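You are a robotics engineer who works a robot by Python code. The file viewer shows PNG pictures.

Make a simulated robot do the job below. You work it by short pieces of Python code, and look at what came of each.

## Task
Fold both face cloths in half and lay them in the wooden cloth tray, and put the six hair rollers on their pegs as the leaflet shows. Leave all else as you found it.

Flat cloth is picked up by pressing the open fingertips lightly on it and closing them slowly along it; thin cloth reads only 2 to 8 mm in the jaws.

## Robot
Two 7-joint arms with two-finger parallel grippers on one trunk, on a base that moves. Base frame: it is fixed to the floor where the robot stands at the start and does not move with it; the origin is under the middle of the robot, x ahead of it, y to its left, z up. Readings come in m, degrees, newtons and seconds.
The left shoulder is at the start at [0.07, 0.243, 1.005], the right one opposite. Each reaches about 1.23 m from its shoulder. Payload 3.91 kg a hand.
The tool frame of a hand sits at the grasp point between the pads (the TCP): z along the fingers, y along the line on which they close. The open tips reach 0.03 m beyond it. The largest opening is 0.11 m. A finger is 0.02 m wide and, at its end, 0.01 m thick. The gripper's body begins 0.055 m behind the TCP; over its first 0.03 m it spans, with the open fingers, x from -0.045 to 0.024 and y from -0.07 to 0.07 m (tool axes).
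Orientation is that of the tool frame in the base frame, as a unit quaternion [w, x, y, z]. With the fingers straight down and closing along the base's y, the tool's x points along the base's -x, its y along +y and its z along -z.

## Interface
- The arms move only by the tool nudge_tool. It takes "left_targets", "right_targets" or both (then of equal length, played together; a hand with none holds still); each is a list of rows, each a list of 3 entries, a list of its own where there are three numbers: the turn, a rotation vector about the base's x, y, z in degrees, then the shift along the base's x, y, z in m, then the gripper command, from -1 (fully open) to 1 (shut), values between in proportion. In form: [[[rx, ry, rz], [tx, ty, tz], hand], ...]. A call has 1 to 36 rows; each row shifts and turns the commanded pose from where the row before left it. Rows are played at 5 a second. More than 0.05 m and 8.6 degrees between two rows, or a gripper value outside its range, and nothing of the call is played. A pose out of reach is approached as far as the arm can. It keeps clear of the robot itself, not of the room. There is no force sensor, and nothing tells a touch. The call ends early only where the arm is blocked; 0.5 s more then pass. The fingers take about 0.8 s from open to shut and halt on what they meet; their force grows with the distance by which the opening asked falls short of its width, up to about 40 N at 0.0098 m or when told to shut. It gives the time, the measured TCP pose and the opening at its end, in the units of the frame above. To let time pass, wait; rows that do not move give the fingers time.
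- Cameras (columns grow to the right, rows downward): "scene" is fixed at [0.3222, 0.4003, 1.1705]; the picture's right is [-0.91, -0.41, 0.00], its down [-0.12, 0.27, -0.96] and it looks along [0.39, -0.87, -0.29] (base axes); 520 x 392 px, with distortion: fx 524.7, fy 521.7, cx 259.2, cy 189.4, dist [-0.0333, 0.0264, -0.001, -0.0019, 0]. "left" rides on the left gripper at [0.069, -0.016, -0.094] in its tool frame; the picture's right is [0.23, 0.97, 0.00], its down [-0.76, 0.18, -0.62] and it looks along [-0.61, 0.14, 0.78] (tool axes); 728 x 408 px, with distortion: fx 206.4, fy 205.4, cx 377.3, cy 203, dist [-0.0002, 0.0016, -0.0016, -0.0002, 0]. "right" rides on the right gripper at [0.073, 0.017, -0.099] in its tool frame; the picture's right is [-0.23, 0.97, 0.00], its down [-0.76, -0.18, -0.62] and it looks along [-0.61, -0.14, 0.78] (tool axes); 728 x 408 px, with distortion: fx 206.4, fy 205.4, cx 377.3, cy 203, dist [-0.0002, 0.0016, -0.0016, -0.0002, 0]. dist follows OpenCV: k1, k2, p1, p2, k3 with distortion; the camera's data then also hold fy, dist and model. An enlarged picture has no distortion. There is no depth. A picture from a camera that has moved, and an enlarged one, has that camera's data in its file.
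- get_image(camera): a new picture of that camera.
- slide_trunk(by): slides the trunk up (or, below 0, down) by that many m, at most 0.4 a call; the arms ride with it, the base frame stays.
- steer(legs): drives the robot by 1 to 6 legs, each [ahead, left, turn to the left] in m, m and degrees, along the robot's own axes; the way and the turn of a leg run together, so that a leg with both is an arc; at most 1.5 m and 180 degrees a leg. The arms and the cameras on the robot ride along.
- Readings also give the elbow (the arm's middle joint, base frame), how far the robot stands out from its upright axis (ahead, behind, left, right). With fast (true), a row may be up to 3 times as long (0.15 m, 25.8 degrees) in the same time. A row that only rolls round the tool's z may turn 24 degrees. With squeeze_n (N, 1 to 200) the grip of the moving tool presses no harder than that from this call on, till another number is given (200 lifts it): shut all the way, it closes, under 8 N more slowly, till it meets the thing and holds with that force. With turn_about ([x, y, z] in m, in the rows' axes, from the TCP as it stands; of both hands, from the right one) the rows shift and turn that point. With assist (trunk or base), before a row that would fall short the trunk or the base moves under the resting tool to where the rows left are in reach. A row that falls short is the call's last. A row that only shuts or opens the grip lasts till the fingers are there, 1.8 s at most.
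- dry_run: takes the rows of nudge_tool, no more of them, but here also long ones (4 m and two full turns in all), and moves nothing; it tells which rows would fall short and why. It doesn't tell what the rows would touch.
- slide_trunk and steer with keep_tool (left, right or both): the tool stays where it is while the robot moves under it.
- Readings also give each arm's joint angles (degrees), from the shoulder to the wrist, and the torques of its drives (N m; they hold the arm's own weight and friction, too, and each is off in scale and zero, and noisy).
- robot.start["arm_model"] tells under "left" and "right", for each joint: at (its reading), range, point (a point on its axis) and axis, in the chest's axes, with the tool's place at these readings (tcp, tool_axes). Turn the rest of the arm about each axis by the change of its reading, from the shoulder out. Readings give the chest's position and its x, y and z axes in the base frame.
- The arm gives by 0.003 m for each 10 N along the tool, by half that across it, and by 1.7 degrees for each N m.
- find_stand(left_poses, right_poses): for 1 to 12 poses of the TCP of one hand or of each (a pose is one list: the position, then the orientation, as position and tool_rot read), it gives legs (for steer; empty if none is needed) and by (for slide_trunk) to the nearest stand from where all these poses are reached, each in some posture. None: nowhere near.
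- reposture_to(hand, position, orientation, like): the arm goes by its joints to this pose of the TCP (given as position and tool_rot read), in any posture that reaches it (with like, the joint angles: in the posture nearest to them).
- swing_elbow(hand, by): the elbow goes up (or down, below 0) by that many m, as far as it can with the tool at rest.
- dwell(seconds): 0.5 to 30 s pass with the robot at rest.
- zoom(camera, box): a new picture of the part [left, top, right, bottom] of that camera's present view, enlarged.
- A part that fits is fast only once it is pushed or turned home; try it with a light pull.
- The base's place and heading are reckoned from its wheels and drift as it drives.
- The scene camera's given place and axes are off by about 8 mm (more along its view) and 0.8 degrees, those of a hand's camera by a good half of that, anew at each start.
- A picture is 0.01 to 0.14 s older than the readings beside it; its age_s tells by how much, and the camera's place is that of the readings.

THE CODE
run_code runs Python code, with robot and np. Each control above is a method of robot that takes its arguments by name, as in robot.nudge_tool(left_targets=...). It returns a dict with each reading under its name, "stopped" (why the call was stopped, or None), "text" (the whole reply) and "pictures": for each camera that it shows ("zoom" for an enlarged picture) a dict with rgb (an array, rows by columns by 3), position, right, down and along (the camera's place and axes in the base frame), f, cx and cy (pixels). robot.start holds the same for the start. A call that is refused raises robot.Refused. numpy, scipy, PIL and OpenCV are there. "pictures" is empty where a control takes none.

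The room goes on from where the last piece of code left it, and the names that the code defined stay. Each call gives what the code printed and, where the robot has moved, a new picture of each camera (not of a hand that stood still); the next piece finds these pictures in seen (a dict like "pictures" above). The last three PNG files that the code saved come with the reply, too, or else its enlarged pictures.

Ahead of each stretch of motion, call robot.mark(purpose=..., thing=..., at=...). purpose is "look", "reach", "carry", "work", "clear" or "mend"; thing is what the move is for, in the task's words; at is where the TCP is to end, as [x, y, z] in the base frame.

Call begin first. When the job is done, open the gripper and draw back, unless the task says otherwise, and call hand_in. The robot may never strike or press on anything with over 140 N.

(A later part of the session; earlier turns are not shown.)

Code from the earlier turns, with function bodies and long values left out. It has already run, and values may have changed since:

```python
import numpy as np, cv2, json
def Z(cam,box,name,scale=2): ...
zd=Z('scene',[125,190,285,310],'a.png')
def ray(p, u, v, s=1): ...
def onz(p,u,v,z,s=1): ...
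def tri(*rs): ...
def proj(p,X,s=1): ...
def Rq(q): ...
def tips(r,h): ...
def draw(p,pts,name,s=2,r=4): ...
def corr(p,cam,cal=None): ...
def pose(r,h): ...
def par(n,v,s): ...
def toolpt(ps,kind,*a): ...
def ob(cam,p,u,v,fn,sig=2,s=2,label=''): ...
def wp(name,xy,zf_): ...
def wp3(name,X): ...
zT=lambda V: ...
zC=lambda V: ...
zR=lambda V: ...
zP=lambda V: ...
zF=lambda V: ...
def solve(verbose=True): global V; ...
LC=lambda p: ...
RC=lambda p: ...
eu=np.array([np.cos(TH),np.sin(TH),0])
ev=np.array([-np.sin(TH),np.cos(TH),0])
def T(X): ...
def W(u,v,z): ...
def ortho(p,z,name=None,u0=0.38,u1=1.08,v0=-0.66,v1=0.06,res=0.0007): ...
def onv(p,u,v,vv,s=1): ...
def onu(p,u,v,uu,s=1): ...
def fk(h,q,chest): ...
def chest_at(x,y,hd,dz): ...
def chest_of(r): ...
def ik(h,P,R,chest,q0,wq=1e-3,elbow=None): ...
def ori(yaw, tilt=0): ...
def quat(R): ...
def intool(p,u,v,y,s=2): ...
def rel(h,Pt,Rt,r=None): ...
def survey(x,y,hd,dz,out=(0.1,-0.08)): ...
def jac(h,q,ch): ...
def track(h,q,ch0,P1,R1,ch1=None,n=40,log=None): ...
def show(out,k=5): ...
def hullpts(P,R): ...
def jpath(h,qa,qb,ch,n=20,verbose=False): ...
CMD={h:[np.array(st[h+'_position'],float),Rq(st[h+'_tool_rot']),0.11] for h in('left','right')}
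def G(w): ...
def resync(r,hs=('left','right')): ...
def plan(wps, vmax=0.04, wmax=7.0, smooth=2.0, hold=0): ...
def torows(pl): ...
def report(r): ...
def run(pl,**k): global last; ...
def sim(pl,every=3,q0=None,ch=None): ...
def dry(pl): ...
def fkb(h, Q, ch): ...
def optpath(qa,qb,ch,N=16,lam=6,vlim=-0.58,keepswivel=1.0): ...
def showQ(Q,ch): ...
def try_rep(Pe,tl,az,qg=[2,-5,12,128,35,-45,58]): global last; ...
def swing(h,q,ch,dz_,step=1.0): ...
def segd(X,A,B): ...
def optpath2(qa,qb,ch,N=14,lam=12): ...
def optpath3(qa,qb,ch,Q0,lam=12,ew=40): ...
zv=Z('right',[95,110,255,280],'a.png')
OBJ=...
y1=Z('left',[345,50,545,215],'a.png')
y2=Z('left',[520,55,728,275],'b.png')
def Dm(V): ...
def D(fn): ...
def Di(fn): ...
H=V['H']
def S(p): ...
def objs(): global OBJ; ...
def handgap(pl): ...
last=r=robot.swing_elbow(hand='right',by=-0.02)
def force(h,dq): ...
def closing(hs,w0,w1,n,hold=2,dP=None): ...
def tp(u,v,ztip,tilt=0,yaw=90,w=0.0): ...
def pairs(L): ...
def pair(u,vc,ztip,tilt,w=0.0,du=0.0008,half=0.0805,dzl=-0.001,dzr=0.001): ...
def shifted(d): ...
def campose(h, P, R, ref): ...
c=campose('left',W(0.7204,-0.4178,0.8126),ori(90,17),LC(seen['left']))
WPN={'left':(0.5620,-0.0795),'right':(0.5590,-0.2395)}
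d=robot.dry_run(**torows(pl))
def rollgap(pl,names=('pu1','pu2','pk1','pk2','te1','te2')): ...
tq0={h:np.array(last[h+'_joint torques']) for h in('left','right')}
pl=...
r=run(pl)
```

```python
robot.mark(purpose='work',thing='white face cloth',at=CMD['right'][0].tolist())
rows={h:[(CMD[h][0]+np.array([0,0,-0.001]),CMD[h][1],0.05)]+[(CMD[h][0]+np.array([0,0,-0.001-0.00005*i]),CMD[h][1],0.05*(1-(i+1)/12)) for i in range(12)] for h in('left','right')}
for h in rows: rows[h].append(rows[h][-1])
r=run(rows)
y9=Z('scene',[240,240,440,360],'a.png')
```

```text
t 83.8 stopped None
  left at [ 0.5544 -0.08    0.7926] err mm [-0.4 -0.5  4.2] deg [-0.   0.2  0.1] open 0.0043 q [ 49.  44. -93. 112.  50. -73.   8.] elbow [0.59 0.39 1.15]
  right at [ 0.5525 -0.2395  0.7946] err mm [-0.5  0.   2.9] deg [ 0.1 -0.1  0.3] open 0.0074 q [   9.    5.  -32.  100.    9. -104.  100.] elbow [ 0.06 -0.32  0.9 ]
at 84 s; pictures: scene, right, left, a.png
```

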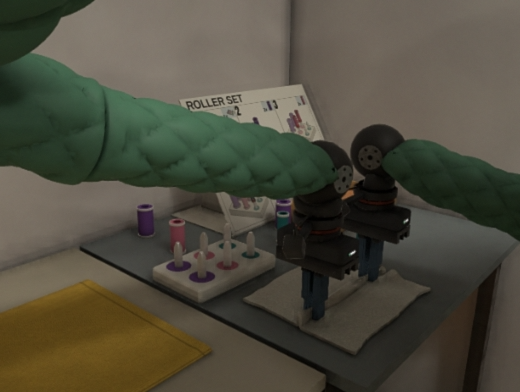

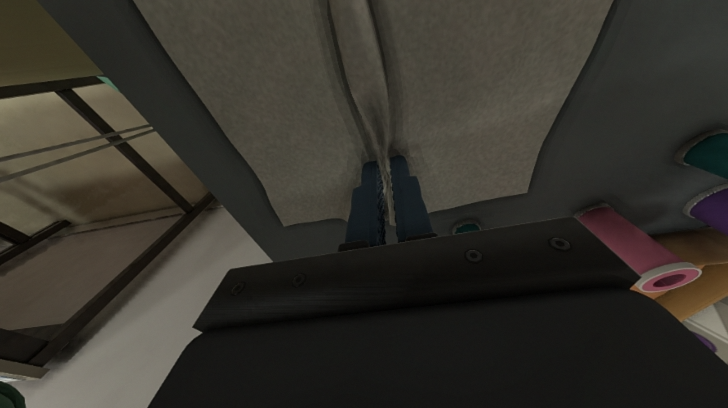

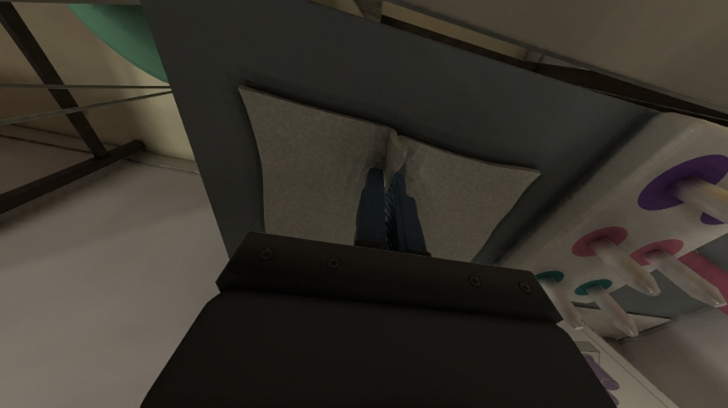

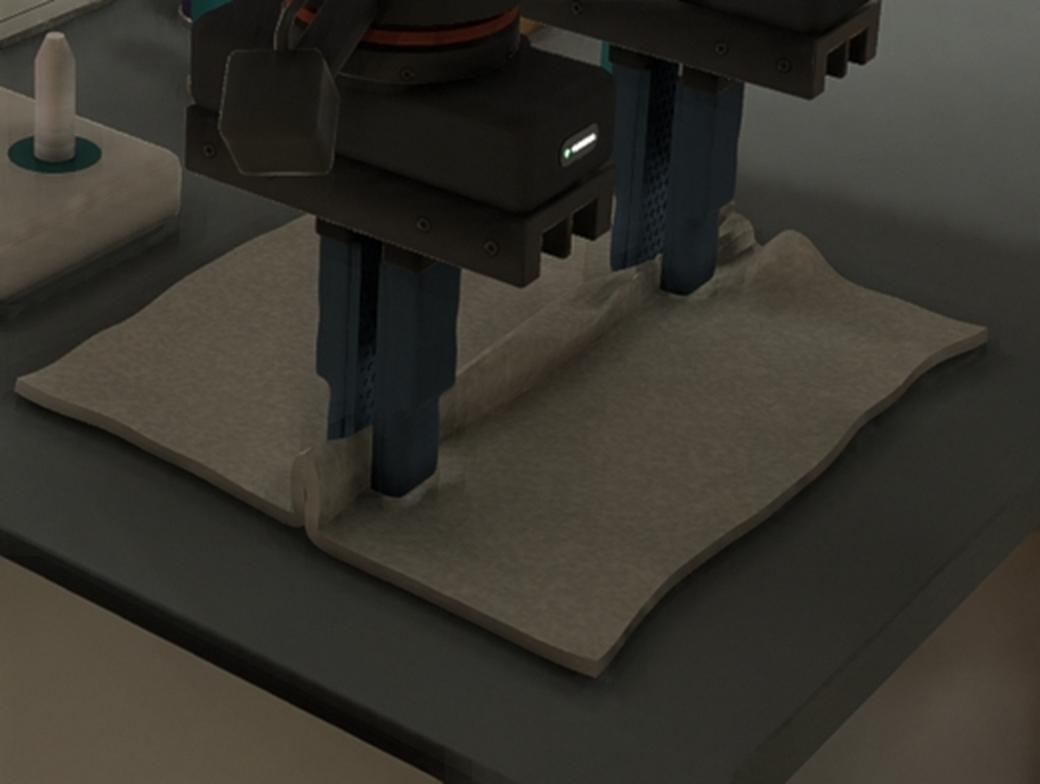

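```python
def pair(u,vc,ztip,tilt,w=0.0,du=0.0008,half=0.0805,dzl=-0.0015,dzr=0.0008):
    return {'left':tp(u+du+0.001,vc+half,ztip+dzl,tilt,w=w),'right':tp(u-du+0.0015,vc-half,ztip+dzr,tilt,w=w)}
pl=plan(pairs([pair(.553,-.1595,.80,0),pair(.553,-.1595,.875,8),pair(.575,-.165,.96,18)]),vmax=[0.012,0.018,0.022],wmax=4,smooth=2.5)
sim(pl,4); d=robot.dry_run(**torows(pl)); print(d['text'])
if d['text'].startswith('every'):
    robot.mark(purpose='work',thing='white face cloth',at=pl['right'][-1][0].tolist())
    r=run(pl)
    h1=Z('scene',[230,130,430,300],'a.png')
```

```text
left 14 rows
   3 [ 0.555 -0.079  0.822] [ 51.  44. -93. 113.  51. -75.   8.] elbow [0.59 0.4  1.16] err 0.000
   7 [ 0.552 -0.079  0.889] [ 54.  46. -92. 121.  47. -81.  13.] elbow [0.6  0.4  1.19] err 0.000
   11 [ 0.564 -0.083  0.97 ] [ 58.  46. -91. 127.  43. -89.  17.] elbow [0.62 0.4  1.22] err 0.000
   13 [ 0.568 -0.084  0.987] [ 60.  46. -91. 129.  42. -91.  17.] elbow [0.62 0.4  1.22] err 0.000
right 14 rows
   3 [ 0.553 -0.24   0.824] [  10.    5.  -31.  102.   10. -107.  100.] elbow [ 0.07 -0.32  0.9 ] err 0.000
   7 [ 0.551 -0.24   0.891] [  10.    5.  -31.  110.    9. -109.  101.] elbow [ 0.07 -0.33  0.9 ] err 0.000
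   11 [ 0.563 -0.244  0.972] [  11.    5.  -30.  117.    9. -108.  101.] elbow [ 0.09 -0.33  0.91] err 0.000
   13 [ 0.566 -0.245  0.989] [  12.    5.  -30.  119.    9. -108.  101.] elbow [ 0.09 -0.33  0.91] err 0.000
every row is in reach
t 87.1 stopped None
  left at [ 0.5668 -0.0852  0.9912] err mm [-0.8 -0.7  4.2] deg [-0.3  0.4 -0.1] open 0.0042 q [ 60.  47. -90. 130.  42. -91.  18.] elbow [0.62 0.4  1.23]
  right at [ 0.5659 -0.2456  0.9904] err mm [-0.5 -0.1  1.1] deg [-0.   0.3  0.3] open 0.007 q [  12.    5.  -30.  120.    9. -109.  101.] elbow [ 0.09 -0.34  0.9 ]
at 87 s; pictures: scene, right, left, a.png
```

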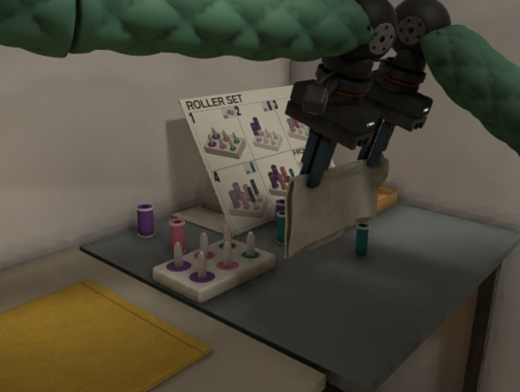

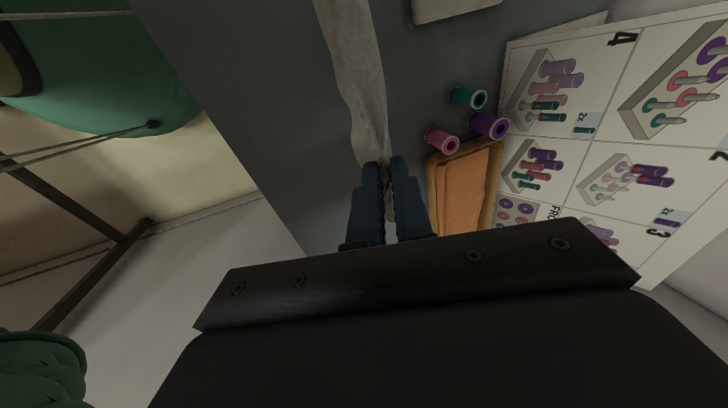

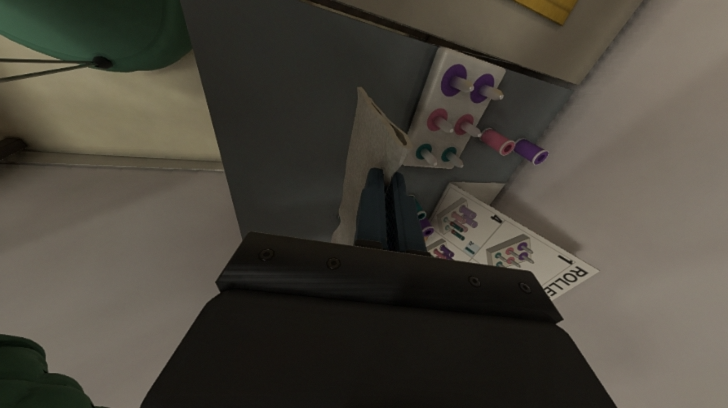

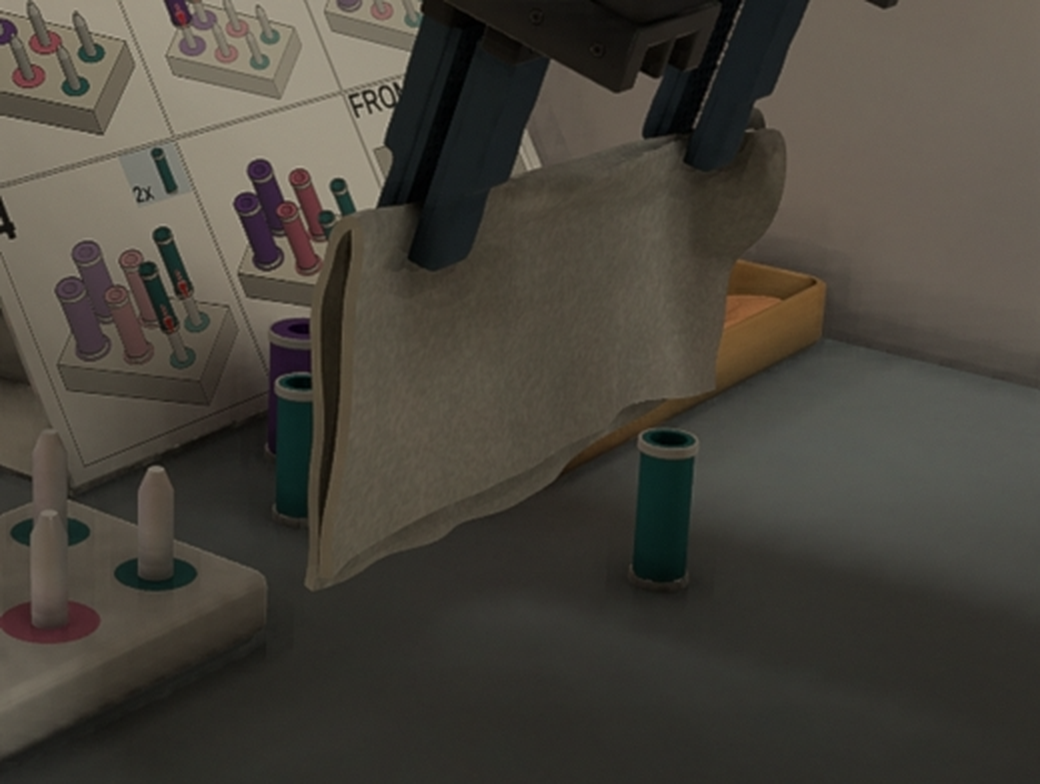

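```python
X,e=tri(ray(S(h1),314,589,2),ray(LC(seen['left']),360,87)); print(T(X),e)
print('right end',T(onv(S(h1),714,389,-0.283,2)),'mid far',T(onu(S(h1),555,480,0.577,2)),'mid near',T(onu(S(h1),540,460,0.570,2)))
for h in ('left','right'): P,R,_=pose(last,h); print(T(P+0.03*R[:,2]))
def pair(u,vc,ztip,tilt,w=0.0,du=0.0008,half=0.0805,dzl=-0.002,dzr=0.0):
    return {'left':tp(u+du+0.001,vc+half,ztip+dzl,tilt,w=w),'right':tp(u-du+0.0015,vc-half,ztip+dzr,tilt,w=w)}
pl=plan(pairs([pair(.61,-.30,.962,15),pair(.69,-.485,.955,8),pair(.715,-.4995,.93,2),pair(.717,-.4995,.902,-3)]),vmax=[0.032,0.032,0.016,0.01],wmax=4,smooth=3)
qq=sim(pl,3); dry(pl)
chn=chest_of(last)
for h in qq:
    q_=qq[h]
    for p in (pair(.75,-.5,.86,-8),pair(.805,-.5,.795,-12),pair(.80,-.5,.87,0)):
        q_,o=track(h,q_,chn,p[h][0],p[h][1],n=6); print(h,q_.round(0),T(o[-1][2]).round(2),o[-1][3])
```

```text
[ 0.5767 -0.0408  0.8644] [0.0015955013476306313, 0.001595501347630472]
right end [ 0.575  -0.283   0.8627] mid far [ 0.577  -0.1751  0.8586] mid near [ 0.57   -0.153   0.8747]
[ 0.5758 -0.0854  0.9626]
[ 0.5751 -0.2456  0.9618]
left 20 rows
   2 [ 0.579 -0.128  0.988] [ 61.  42. -90. 124.  45. -92.  17.] elbow [0.63 0.36 1.21] err 0.000
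   5 [ 0.605 -0.215  0.988] [ 62.  33. -88. 114.  49. -92.  15.] elbow [0.65 0.28 1.21] err 0.000
   8 [ 0.64  -0.299  0.986] [ 64.  25. -86. 102.  53. -90.  10.] elbow [0.66 0.2  1.2 ] err 0.000
   11 [ 0.677 -0.379  0.983] [ 65.  17. -84.  88.  57. -88.   4.] elbow [0.65 0.12 1.2 ] err 0.000
   14 [ 0.709 -0.415  0.963] [ 64.  12. -83.  77.  62. -86.  -3.] elbow [0.64 0.08 1.2 ] err 0.000
   17 [ 0.719 -0.419  0.936] [ 63.  11. -81.  71.  66. -85.  -7.] elbow [0.63 0.07 1.19] err 0.000
   19 [ 0.72  -0.419  0.93 ] [ 63.  10. -81.  70.  67. -85.  -8.] elbow [0.63 0.07 1.18] err 0.000
right 20 rows
   2 [ 0.578 -0.289  0.99 ] [  14.    7.  -26.  117.   12. -109.   99.] elbow [ 0.1  -0.35  0.91] err 0.000
   5 [ 0.603 -0.376  0.991] [  18.   10.  -21.  111.   17. -108.   94.] elbow [ 0.12 -0.4   0.93] err 0.000
   8 [ 0.639 -0.46   0.988] [  23.   12.  -17.  102.   21. -108.   89.] elbow [ 0.15 -0.44  0.95] err 0.000
   11 [ 0.676 -0.54   0.985] [  29.   14.  -15.   91.   23. -107.   84.] elbow [ 0.19 -0.48  0.99] err 0.000
   14 [ 0.708 -0.576  0.965] [  34.   14.  -17.   80.   23. -107.   82.] elbow [ 0.22 -0.49  1.01] err 0.000
   17 [ 0.718 -0.58   0.938] [  37.   13.  -18.   74.   22. -108.   81.] elbow [ 0.24 -0.49  1.03] err 0.000
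   19 [ 0.719 -0.58   0.932] [  37.   13.  -19.   72.   22. -108.   81.] elbow [ 0.25 -0.49  1.03] err 0.000
dry: every row is in reach
left [ 61.   7. -80.  58.  70. -83. -17.] [0.61 0.04 1.17] 3.6367318030392264e-16
left [ 61.  -1. -78.  33.  74. -79. -34.] [ 0.58 -0.03  1.17] 3.7108973027767517e-16
left [ 64.   7. -82.  56.  66. -80. -18.] [0.62 0.04 1.19] 7.617053798096362e-16
right [  42.   10.  -21.   59.   20. -104.   79.] [ 0.29 -0.47  1.06] 8.541814616073622e-16
right [ 55.   3. -24.  26.  18. -90.  75.] [ 0.39 -0.44  1.14] 3.449257354919832e-15
right [ 45.   9. -21.  55.  21. -96.  79.] [ 0.31 -0.47  1.07] 5.227304286972858e-16
at 89 s; pictures: scene
```

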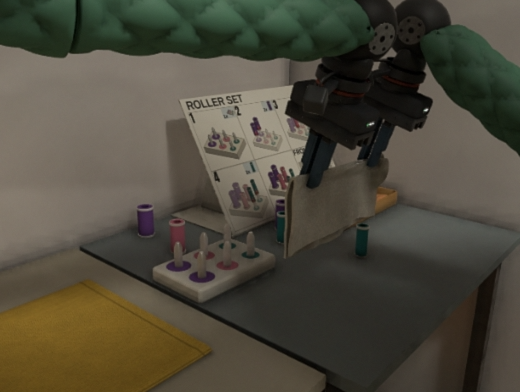

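```python
pl=plan(pairs([pair(.61,-.30,.962,15),pair(.688,-.487,.955,9),pair(.711,-.502,.93,3),pair(.713,-.502,.897,-1)]),vmax=[0.032,0.032,0.016,0.01],wmax=4,smooth=3)
d=robot.dry_run(**torows(pl)); print(d['text'])
if d['text'].startswith('every'):
    robot.mark(purpose='carry',thing='white face cloth',at=pl['right'][-1][0].tolist())
    r=run(pl)
    h1=Z('scene',[290,140,430,245],'a.png')
```

```text
every row is in reach
t 93.5 stopped None
  left at [ 0.7147 -0.4227  0.9255] err mm [-0.7 -1.2  0.5] deg [-0.3 -0.1  0.1] open 0.0042 q [ 62.  12. -81.  74.  64. -85.  -5.] elbow [0.63 0.07 1.19]
  right at [ 0.7126 -0.5829  0.9277] err mm [-1.7 -0.4  0.7] deg [-0.1 -0.1  0.3] open 0.0073 q [  35.   14.  -18.   78.   22. -107.   81.] elbow [ 0.22 -0.49  1.01]
at 94 s; pictures: scene, right, left, a.png
```

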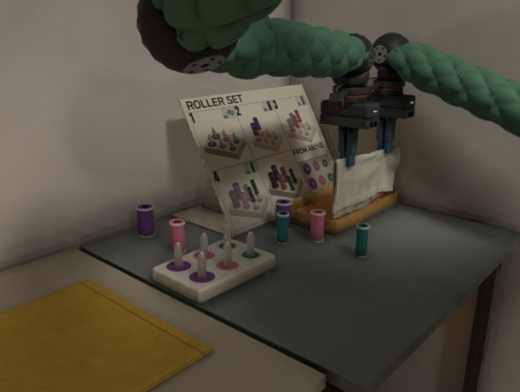

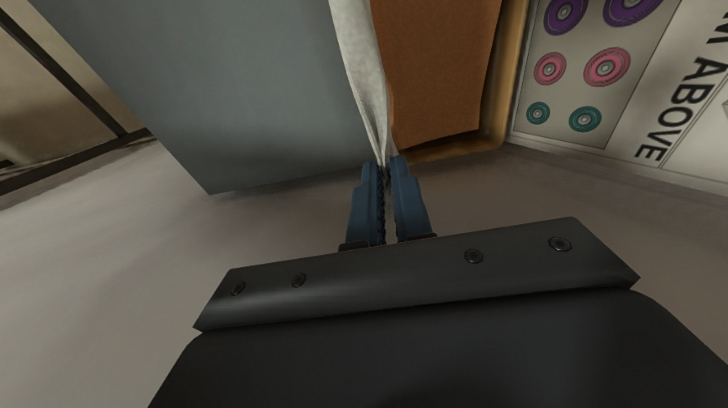

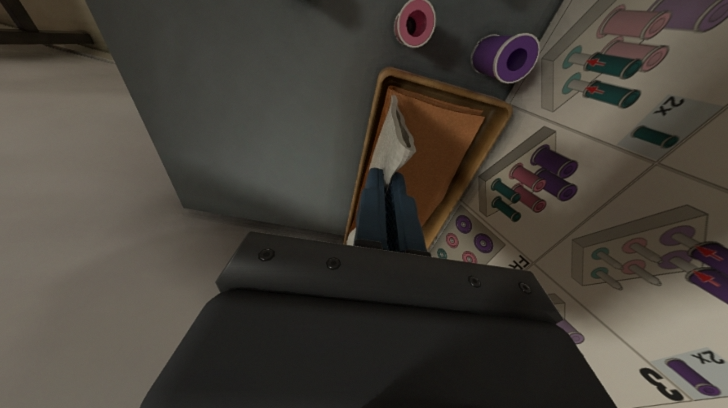

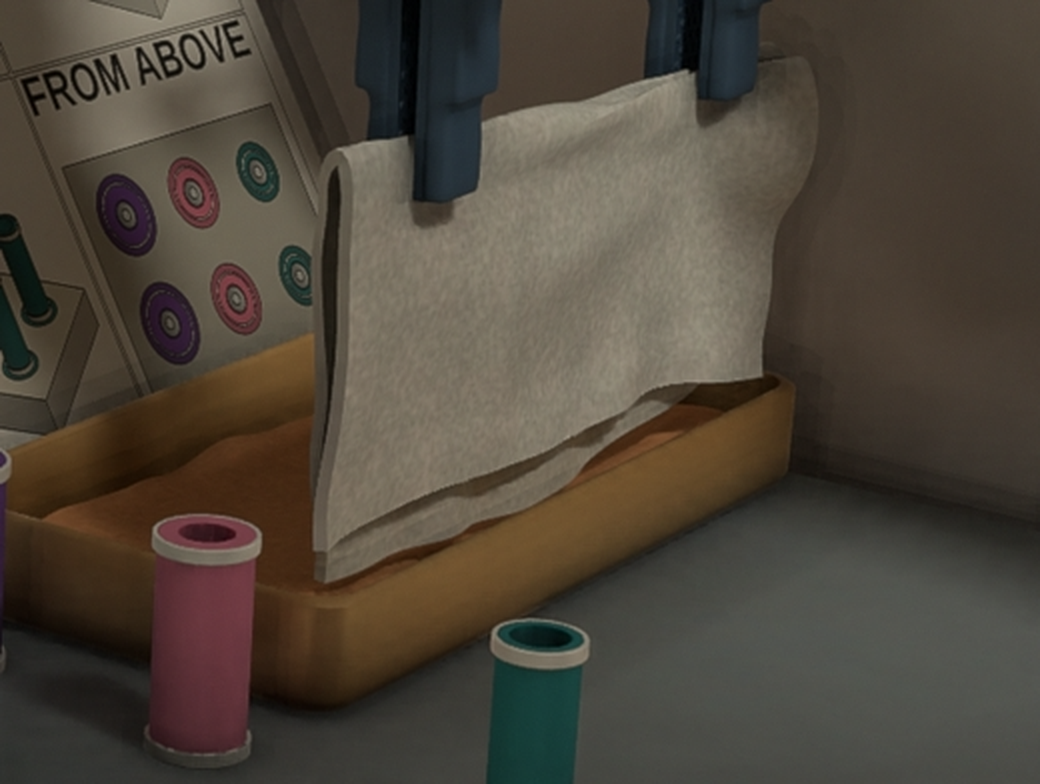

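```python
pl=plan(pairs([pair(.715,-.502,.886,-2),pair(.736,-.502,.876,-5),pair(.754,-.502,.858,-7)]),vmax=[0.007,0.010,0.010],wmax=4,smooth=1.5)
robot.mark(purpose='carry',thing='white face cloth',at=pl['right'][-1][0].tolist())
r=run(pl)
h1=Z('scene',[280,145,420,250],'a.png'); h2=Z('left',[320,70,460,180],'b.png')
```

```text
t 95.9 stopped None
  left at [ 0.7587 -0.4244  0.8892] err mm [-0.7 -2.9  3.4] deg [-0.2 -0.1  0.1] open 0.0042 q [ 62.   9. -80.  62.  69. -83. -15.] elbow [0.62 0.05 1.18]
  right at [ 0.7568 -0.5843  0.8879] err mm [-1.5 -1.8  0.1] deg [ 0.2 -0.3 -0. ] open 0.0073 q [  41.   11.  -21.   63.   20. -105.   80.] elbow [ 0.28 -0.48  1.05]
at 96 s; pictures: scene, right, left, a.png, b.png
```

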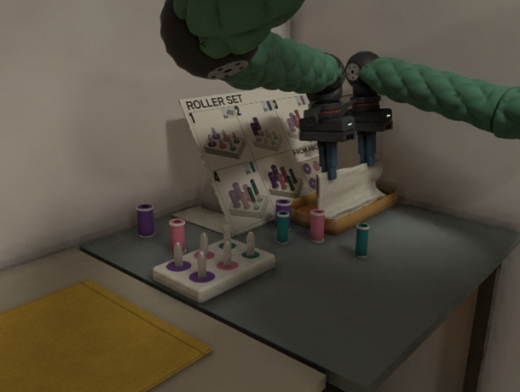

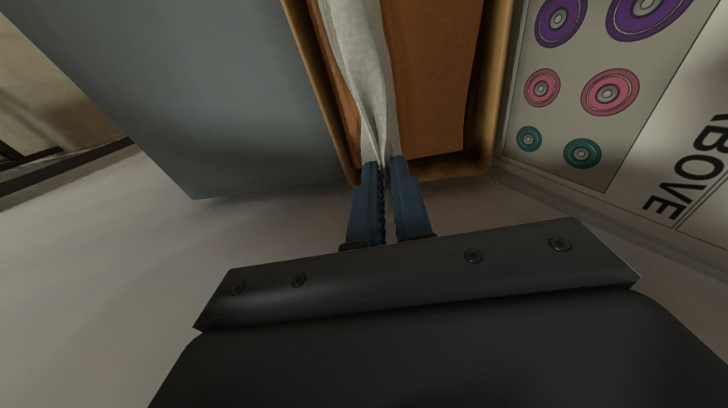

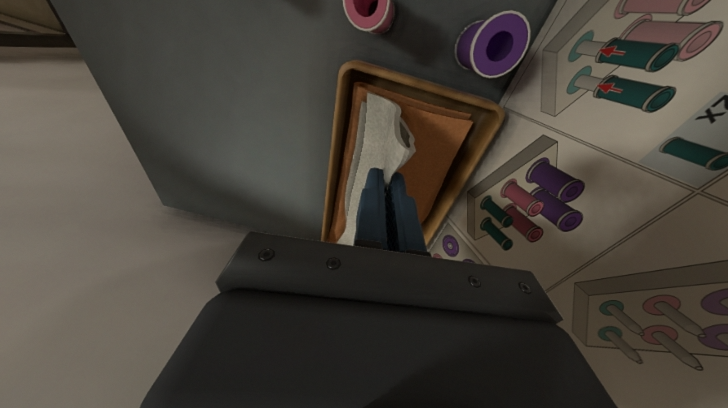

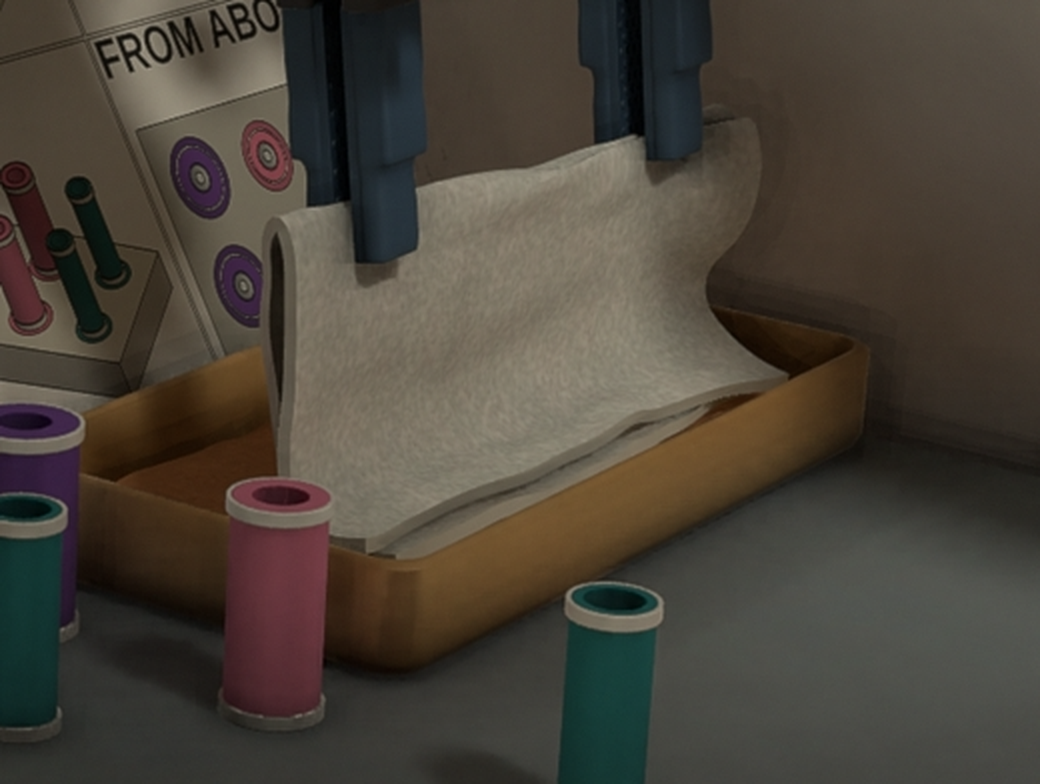

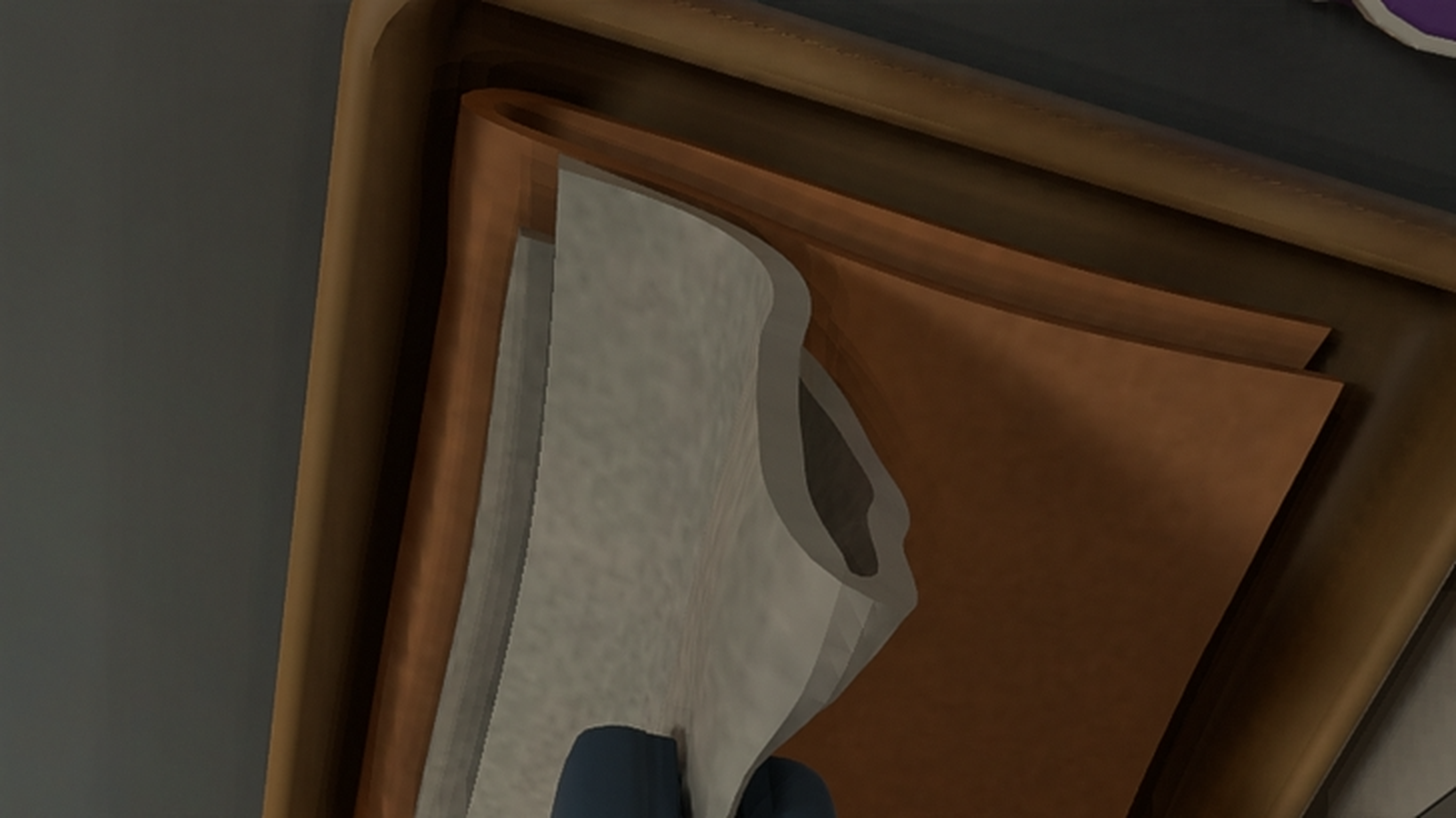

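```python
print(T(onz(LC(h2),520,232,0.789,2)),T(onz(LC(h2),560,165,0.794,2)))
def pair(u,vc,ztip,tilt,w=0.0,du=0.0008,half=0.0805,dzl=-0.0025,dzr=0.0):
    return {'left':tp(u+du+0.001,vc+half+0.001,ztip+dzl,tilt,w=w),'right':tp(u-du+0.0015,vc-half+0.001,ztip+dzr,tilt,w=w)}
pl=plan(pairs([pair(.781,-.502,.825,-9),pair(.806,-.502,.7945,-11)]),vmax=[0.012,0.009],wmax=4,smooth=1.5)
d=robot.dry_run(**torows(pl)); print(d['text'])
if d['text'].startswith('every'):
    robot.mark(purpose='carry',thing='white face cloth',at=pl['right'][-1][0].tolist())
    r=run(pl)
    h1=Z('scene',[280,160,400,250],'a.png'); h2=Z('left',[240,70,460,200],'b.png')
```

```text
[ 0.7202 -0.389   0.789 ] [ 0.7242 -0.3794  0.794 ]
every row is in reach
t 98.3 stopped None
  left at [ 0.8109 -0.4227  0.823 ] err mm [-2.6 -2.2  1.6] deg [-0.2 -0.2  0.2] open 0.0042 q [ 60.   2. -78.  42.  72. -80. -29.] elbow [ 0.59 -0.01  1.17]
  right at [ 0.8108 -0.5826  0.8241] err mm [-1.6 -1.1  0.2] deg [0.  0.1 0.1] open 0.0072 q [ 50.   5. -23.  37.  18. -95.  77.] elbow [ 0.36 -0.45  1.11]
at 98 s; pictures: scene, right, left, a.png, b.png
```

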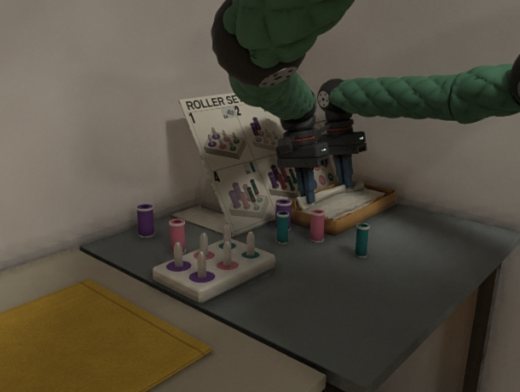

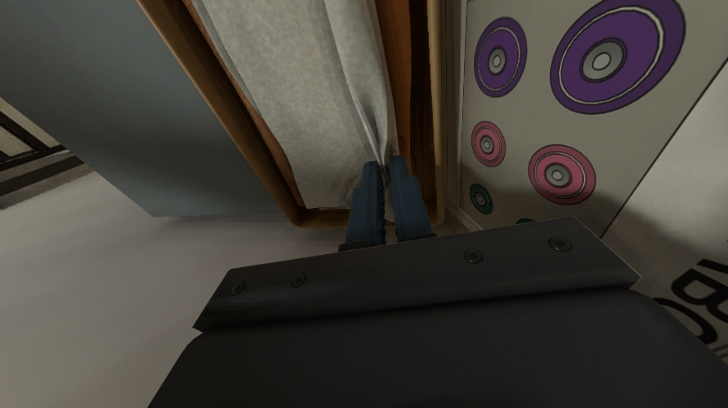

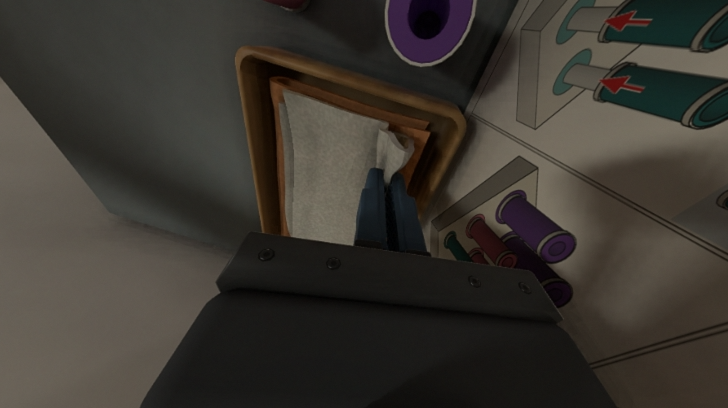

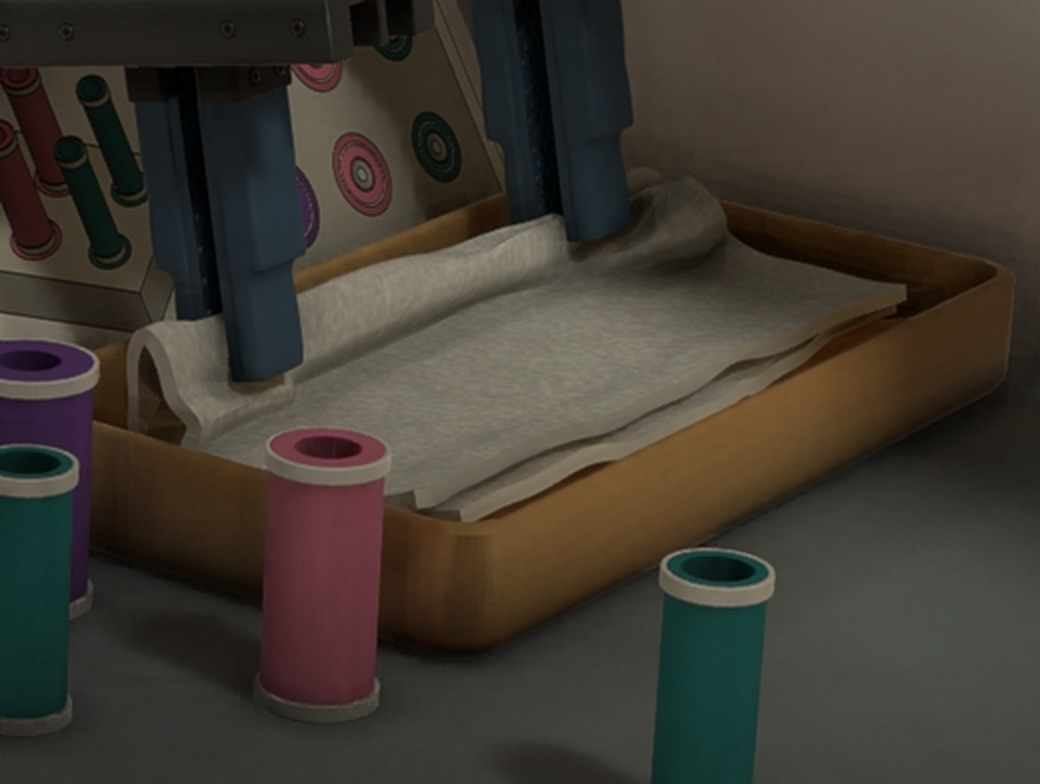

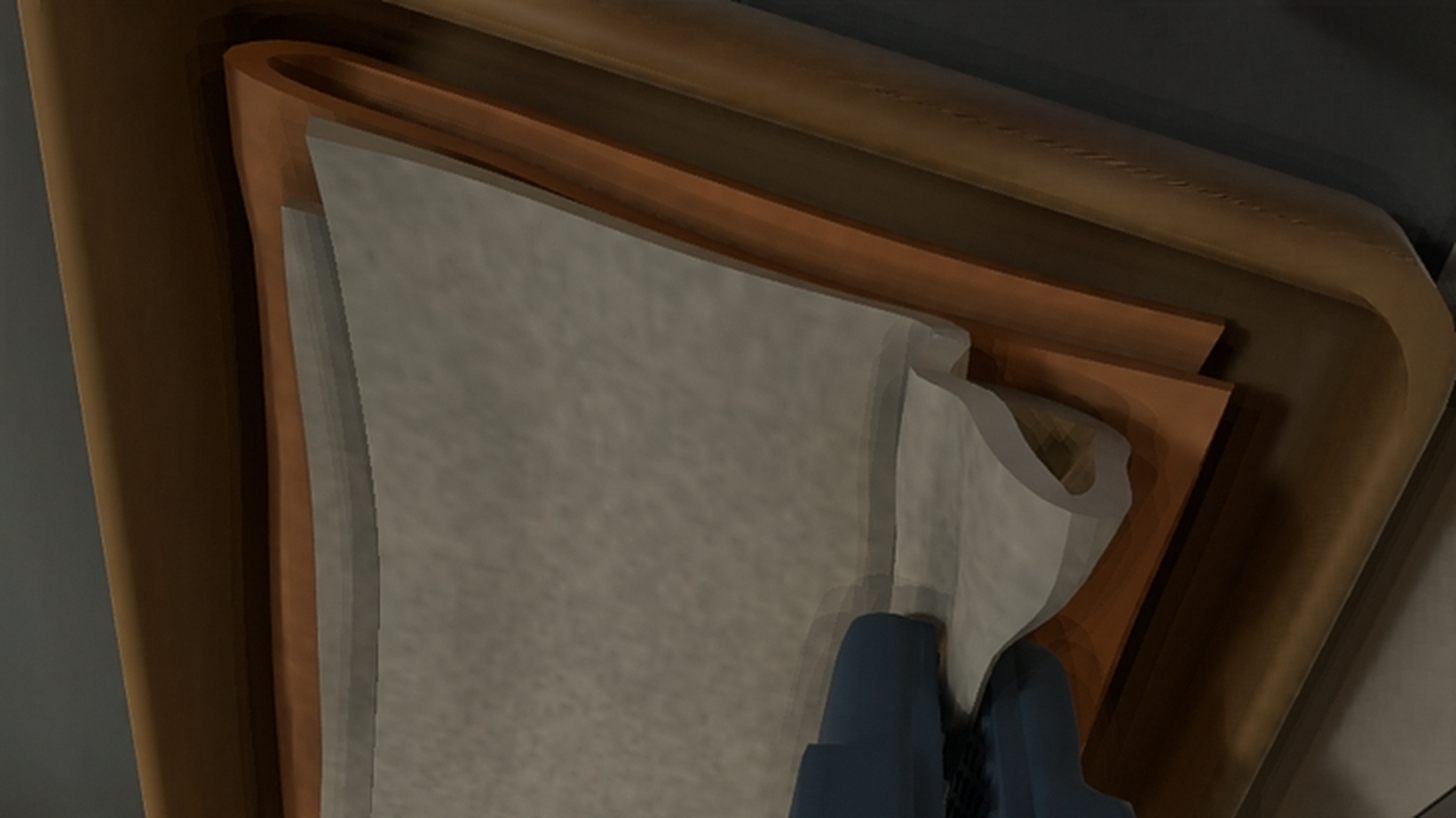

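```python
robot.mark(purpose='clear',thing='white face cloth',at=pair(.80,-.495,.865,0)['right'][0].tolist())
rows=[pair(.810,-.502,.7950,-11),pair(.8145,-.502,.7950,-11),pair(.8145,-.502,.7952,-11,w=0.014),pair(.8140,-.502,.7955,-11,w=0.026),pair(.8138,-.502,.7958,-11,w=0.028),pair(.8138,-.502,.7963,-11,w=0.028),
      pair(.815,-.502,.801,-10.5,w=0.030),pair(.817,-.502,.809,-9,w=0.034),pair(.818,-.502,.821,-7,w=0.034),pair(.816,-.501,.836,-4,w=0.034),pair(.808,-.499,.853,-1,w=0.034),pair(.80,-.497,.865,1,w=0.034)]
pl=pairs(rows); d=robot.dry_run(**torows(pl)); print(d['text'])
if d['text'].startswith('every'):
    r=run(pl)
    h1=Z('scene',[280,160,400,250],'a.png'); h2=Z('left',[270,60,470,200],'b.png')
```

```text
every row is in reach
t 106.9 stopped None
  left at [ 0.7984 -0.4138  0.8953] err mm [-2.9  1.7  2.8] deg [-0.3  0.2  0.3] open 0.0337 q [ 64.  10. -82.  62.  64. -80. -14.] elbow [0.63 0.06 1.19]
  right at [ 0.7957 -0.5777  0.8962] err mm [-4.4 -1.2  1.2] deg [0.1 0.2 0.4] open 0.0339 q [ 42.   9. -21.  61.  21. -98.  80.] elbow [ 0.3  -0.47  1.05]
at 107 s; pictures: scene, right, left, a.png, b.png
```

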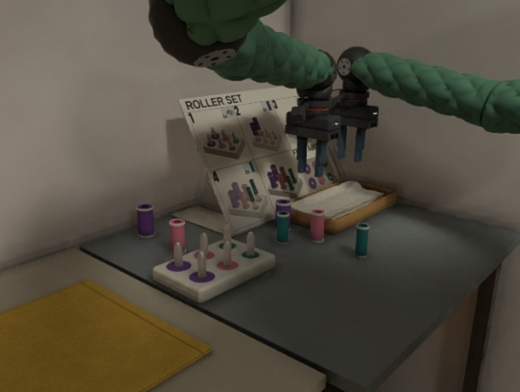

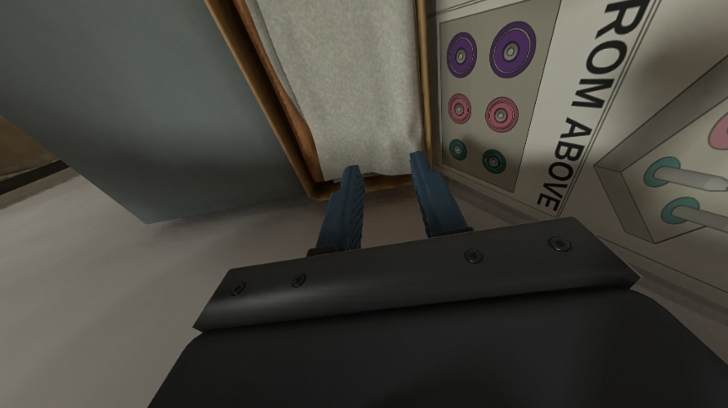

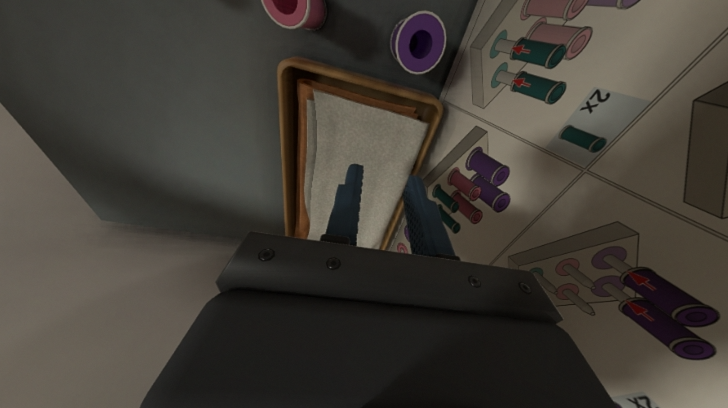

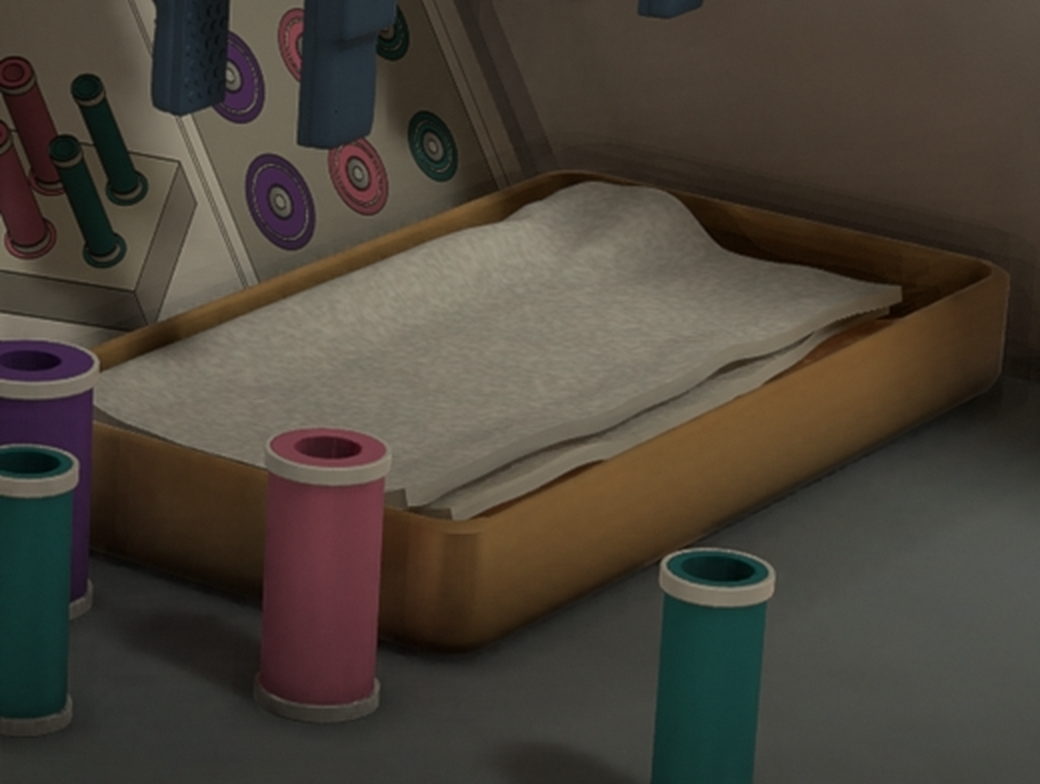

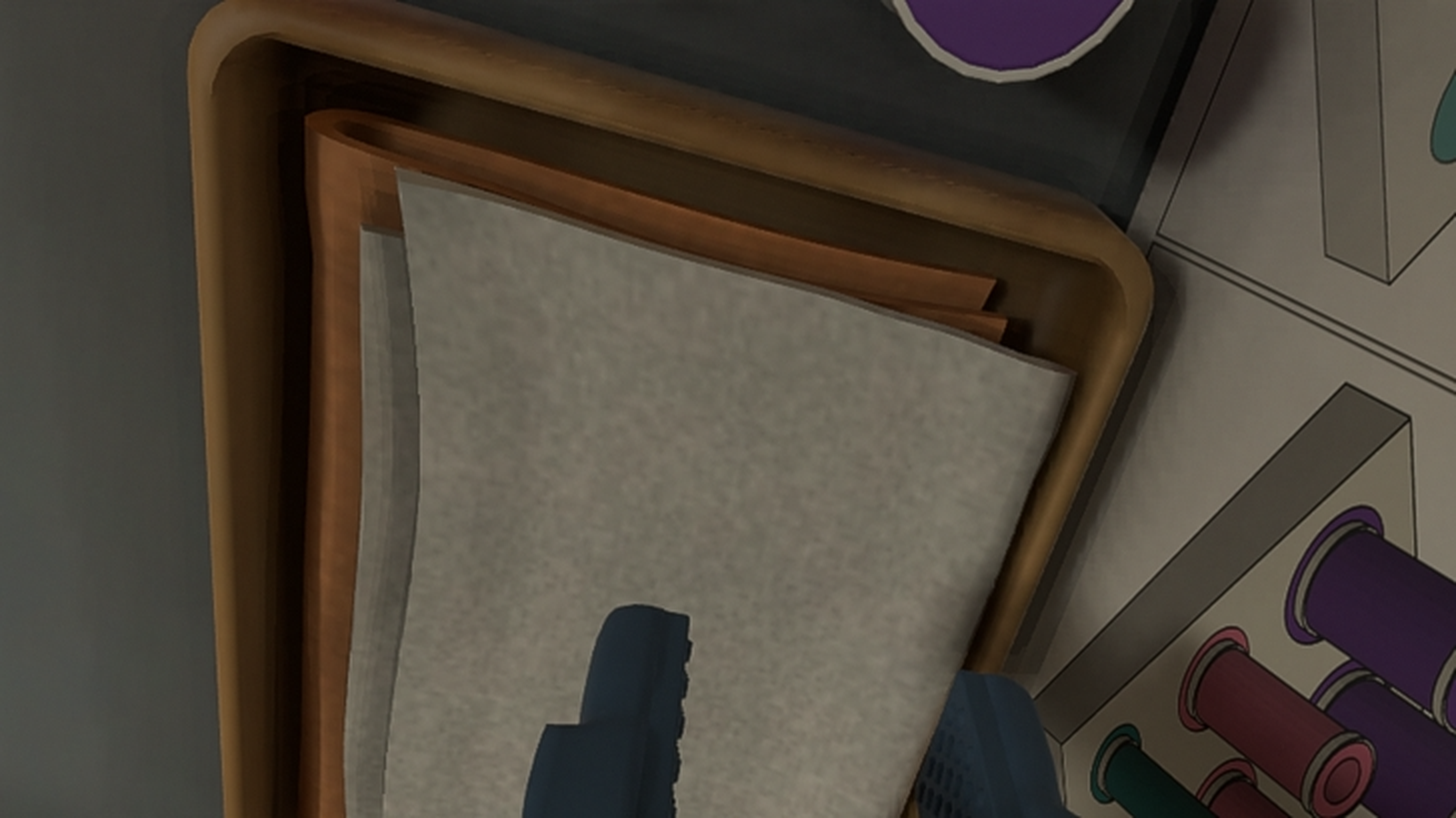

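```python
Z('right',[280,80,460,215],'a.png')
from scipy.ndimage import map_coordinates, gaussian_filter
from scipy.optimize import minimize
def projN(p,X):
    X=X-np.array(p['position']); c=[X@np.array(p[k]) for k in('right','down','along')]; x,y=c[0]/c[2],c[1]/c[2]
    if 'dist' in p:
        k1,k2,p1,p2,k3=p['dist'];r2=x*x+y*y;f=1+k1*r2+k2*r2*r2
        x,y=x*f+2*p1*x*y+p2*(r2+2*x*x), y*f+p1*(r2+2*y*y)+2*p2*x*y
    return p['f']*x+p['cx'],p.get('fy',p['f'])*y+p['cy']
ANG=np.linspace(0,2*np.pi,72,endpoint=False); CIRC=np.cos(ANG)[:,None]*eu+np.sin(ANG)[:,None]*ev
def prep(p):
    if '_s' not in p: p['_s']=np.sqrt(gaussian_filter(p['rgb'].astype(float),(0.8,0.8,0)))
    return p['_s']
def cscore(p,c,r,d=0.0004):
    im=prep(p); C=W(*c); vals=[]
    for rr in(r-d,r+d):
        u,v=projN(p,C+rr*CIRC); vals.append(np.stack([map_coordinates(im[...,k],[v,u],order=1,mode='nearest') for k in range(3)],1))
    return np.sqrt(np.linalg.norm(vals[0]-vals[1],axis=1)+0.02).mean()
def cfit(ps,c,r,free='xy',span=0.004):
    ps=ps if isinstance(ps,list) else [ps]; c=np.array(c,float)
    g=np.arange(-span,span+1e-9,0.0007)
    best=max(((sum(cscore(p,c+[a,b,0],r,0.0007) for p in ps),a,b) for a in g for b in g))
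    idx=[i for i,k in enumerate('xyzr') if k in free]; x0=np.r_[c+[best[1],best[2],0],r]
    def f(y):
        x=x0.copy(); x[idx]+=y*0.001; return -sum(cscore(p,x[:3],x[3]) for p in ps)
    o=minimize(f,np.zeros(len(idx)),method='Nelder-Mead',options=dict(initial_simplex=np.vstack([np.zeros(len(idx)),0.6*np.eye(len(idx))]),xatol=0.02,fatol=1e-4))
    x=x0.copy(); x[idx]+=o.x*0.001; return x,-o.fun/len(ps)
def PRE(p,cam):
    q=corr(p,cam); Rm,t=Dm(V); q['position']=Rm@q['position']+t
    for k in('right','down','along'): q[k]=Rm@q[k]
    return q
pv=PRE(zv,'right'); pd_=S(zd); p2=LC(y2); p1=LC(y1)
for n,r_ in (('gA1',.021),('gA2',.021),('gB1',.018),('gB2',.018),('gC1',.0155),('gC2',.0155)):
    x,s=cfit([pv,pd_,p2],OBJ[n]+[0,0,0.024],r_,'xyzr',0.002); print(n,x,round(s,2),'d',((x[:2]-OBJ[n][:2])*1000).round(1),'h',round(x[2]-H,4))
for n,r_ in (('pu2',.0175),('pk2',.015),('te1',.0125)):
    print(n,'hole',cfit(p1,OBJ[n]+[0,0,V['hr']],0.0078,'xyr',0.002),'face',cfit(p1,OBJ[n]+[0,0,V['hr']],r_-0.0015,'xyr',0.001)[0])
```

```text
gA1 [ 0.7893 -0.0268  0.7892  0.0208] 1.51 d [0.3 0.3] h 0.0285
gA2 [ 0.7323 -0.0254  0.7892  0.0208] 1.53 d [0.4 0.3] h 0.0285
gB1 [ 0.788  -0.0839  0.789   0.0184] 1.08 d [0.3 0.2] h 0.0284
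gB2 [ 0.7309 -0.0824  0.7891  0.0184] 1.2 d [0.  0.1] h 0.0284
gC1 [ 0.7865 -0.141   0.789   0.0158] 1.38 d [0.2 0.2] h 0.0283
gC2 [ 0.7295 -0.1396  0.7891  0.0158] 1.55 d [-0.1  0.1] h 0.0284
pu2 hole (array([ 0.8046, -0.3282,  0.8228,  0.0076]), np.float64(1.6627585412507635)) face [ 0.8049 -0.329   0.8228  0.0162]
pk2 hole (array([ 0.7159, -0.3254,  0.8228,  0.0077]), np.float64(1.918941040918791)) face [ 0.7167 -0.3257  0.8228  0.0139]
te1 hole (array([ 0.7614, -0.2714,  0.8228,  0.0076]), np.float64(1.7927644559581282)) face [ 0.7613 -0.2714  0.8228  0.0106]
at 107 s; pictures: a.png
```

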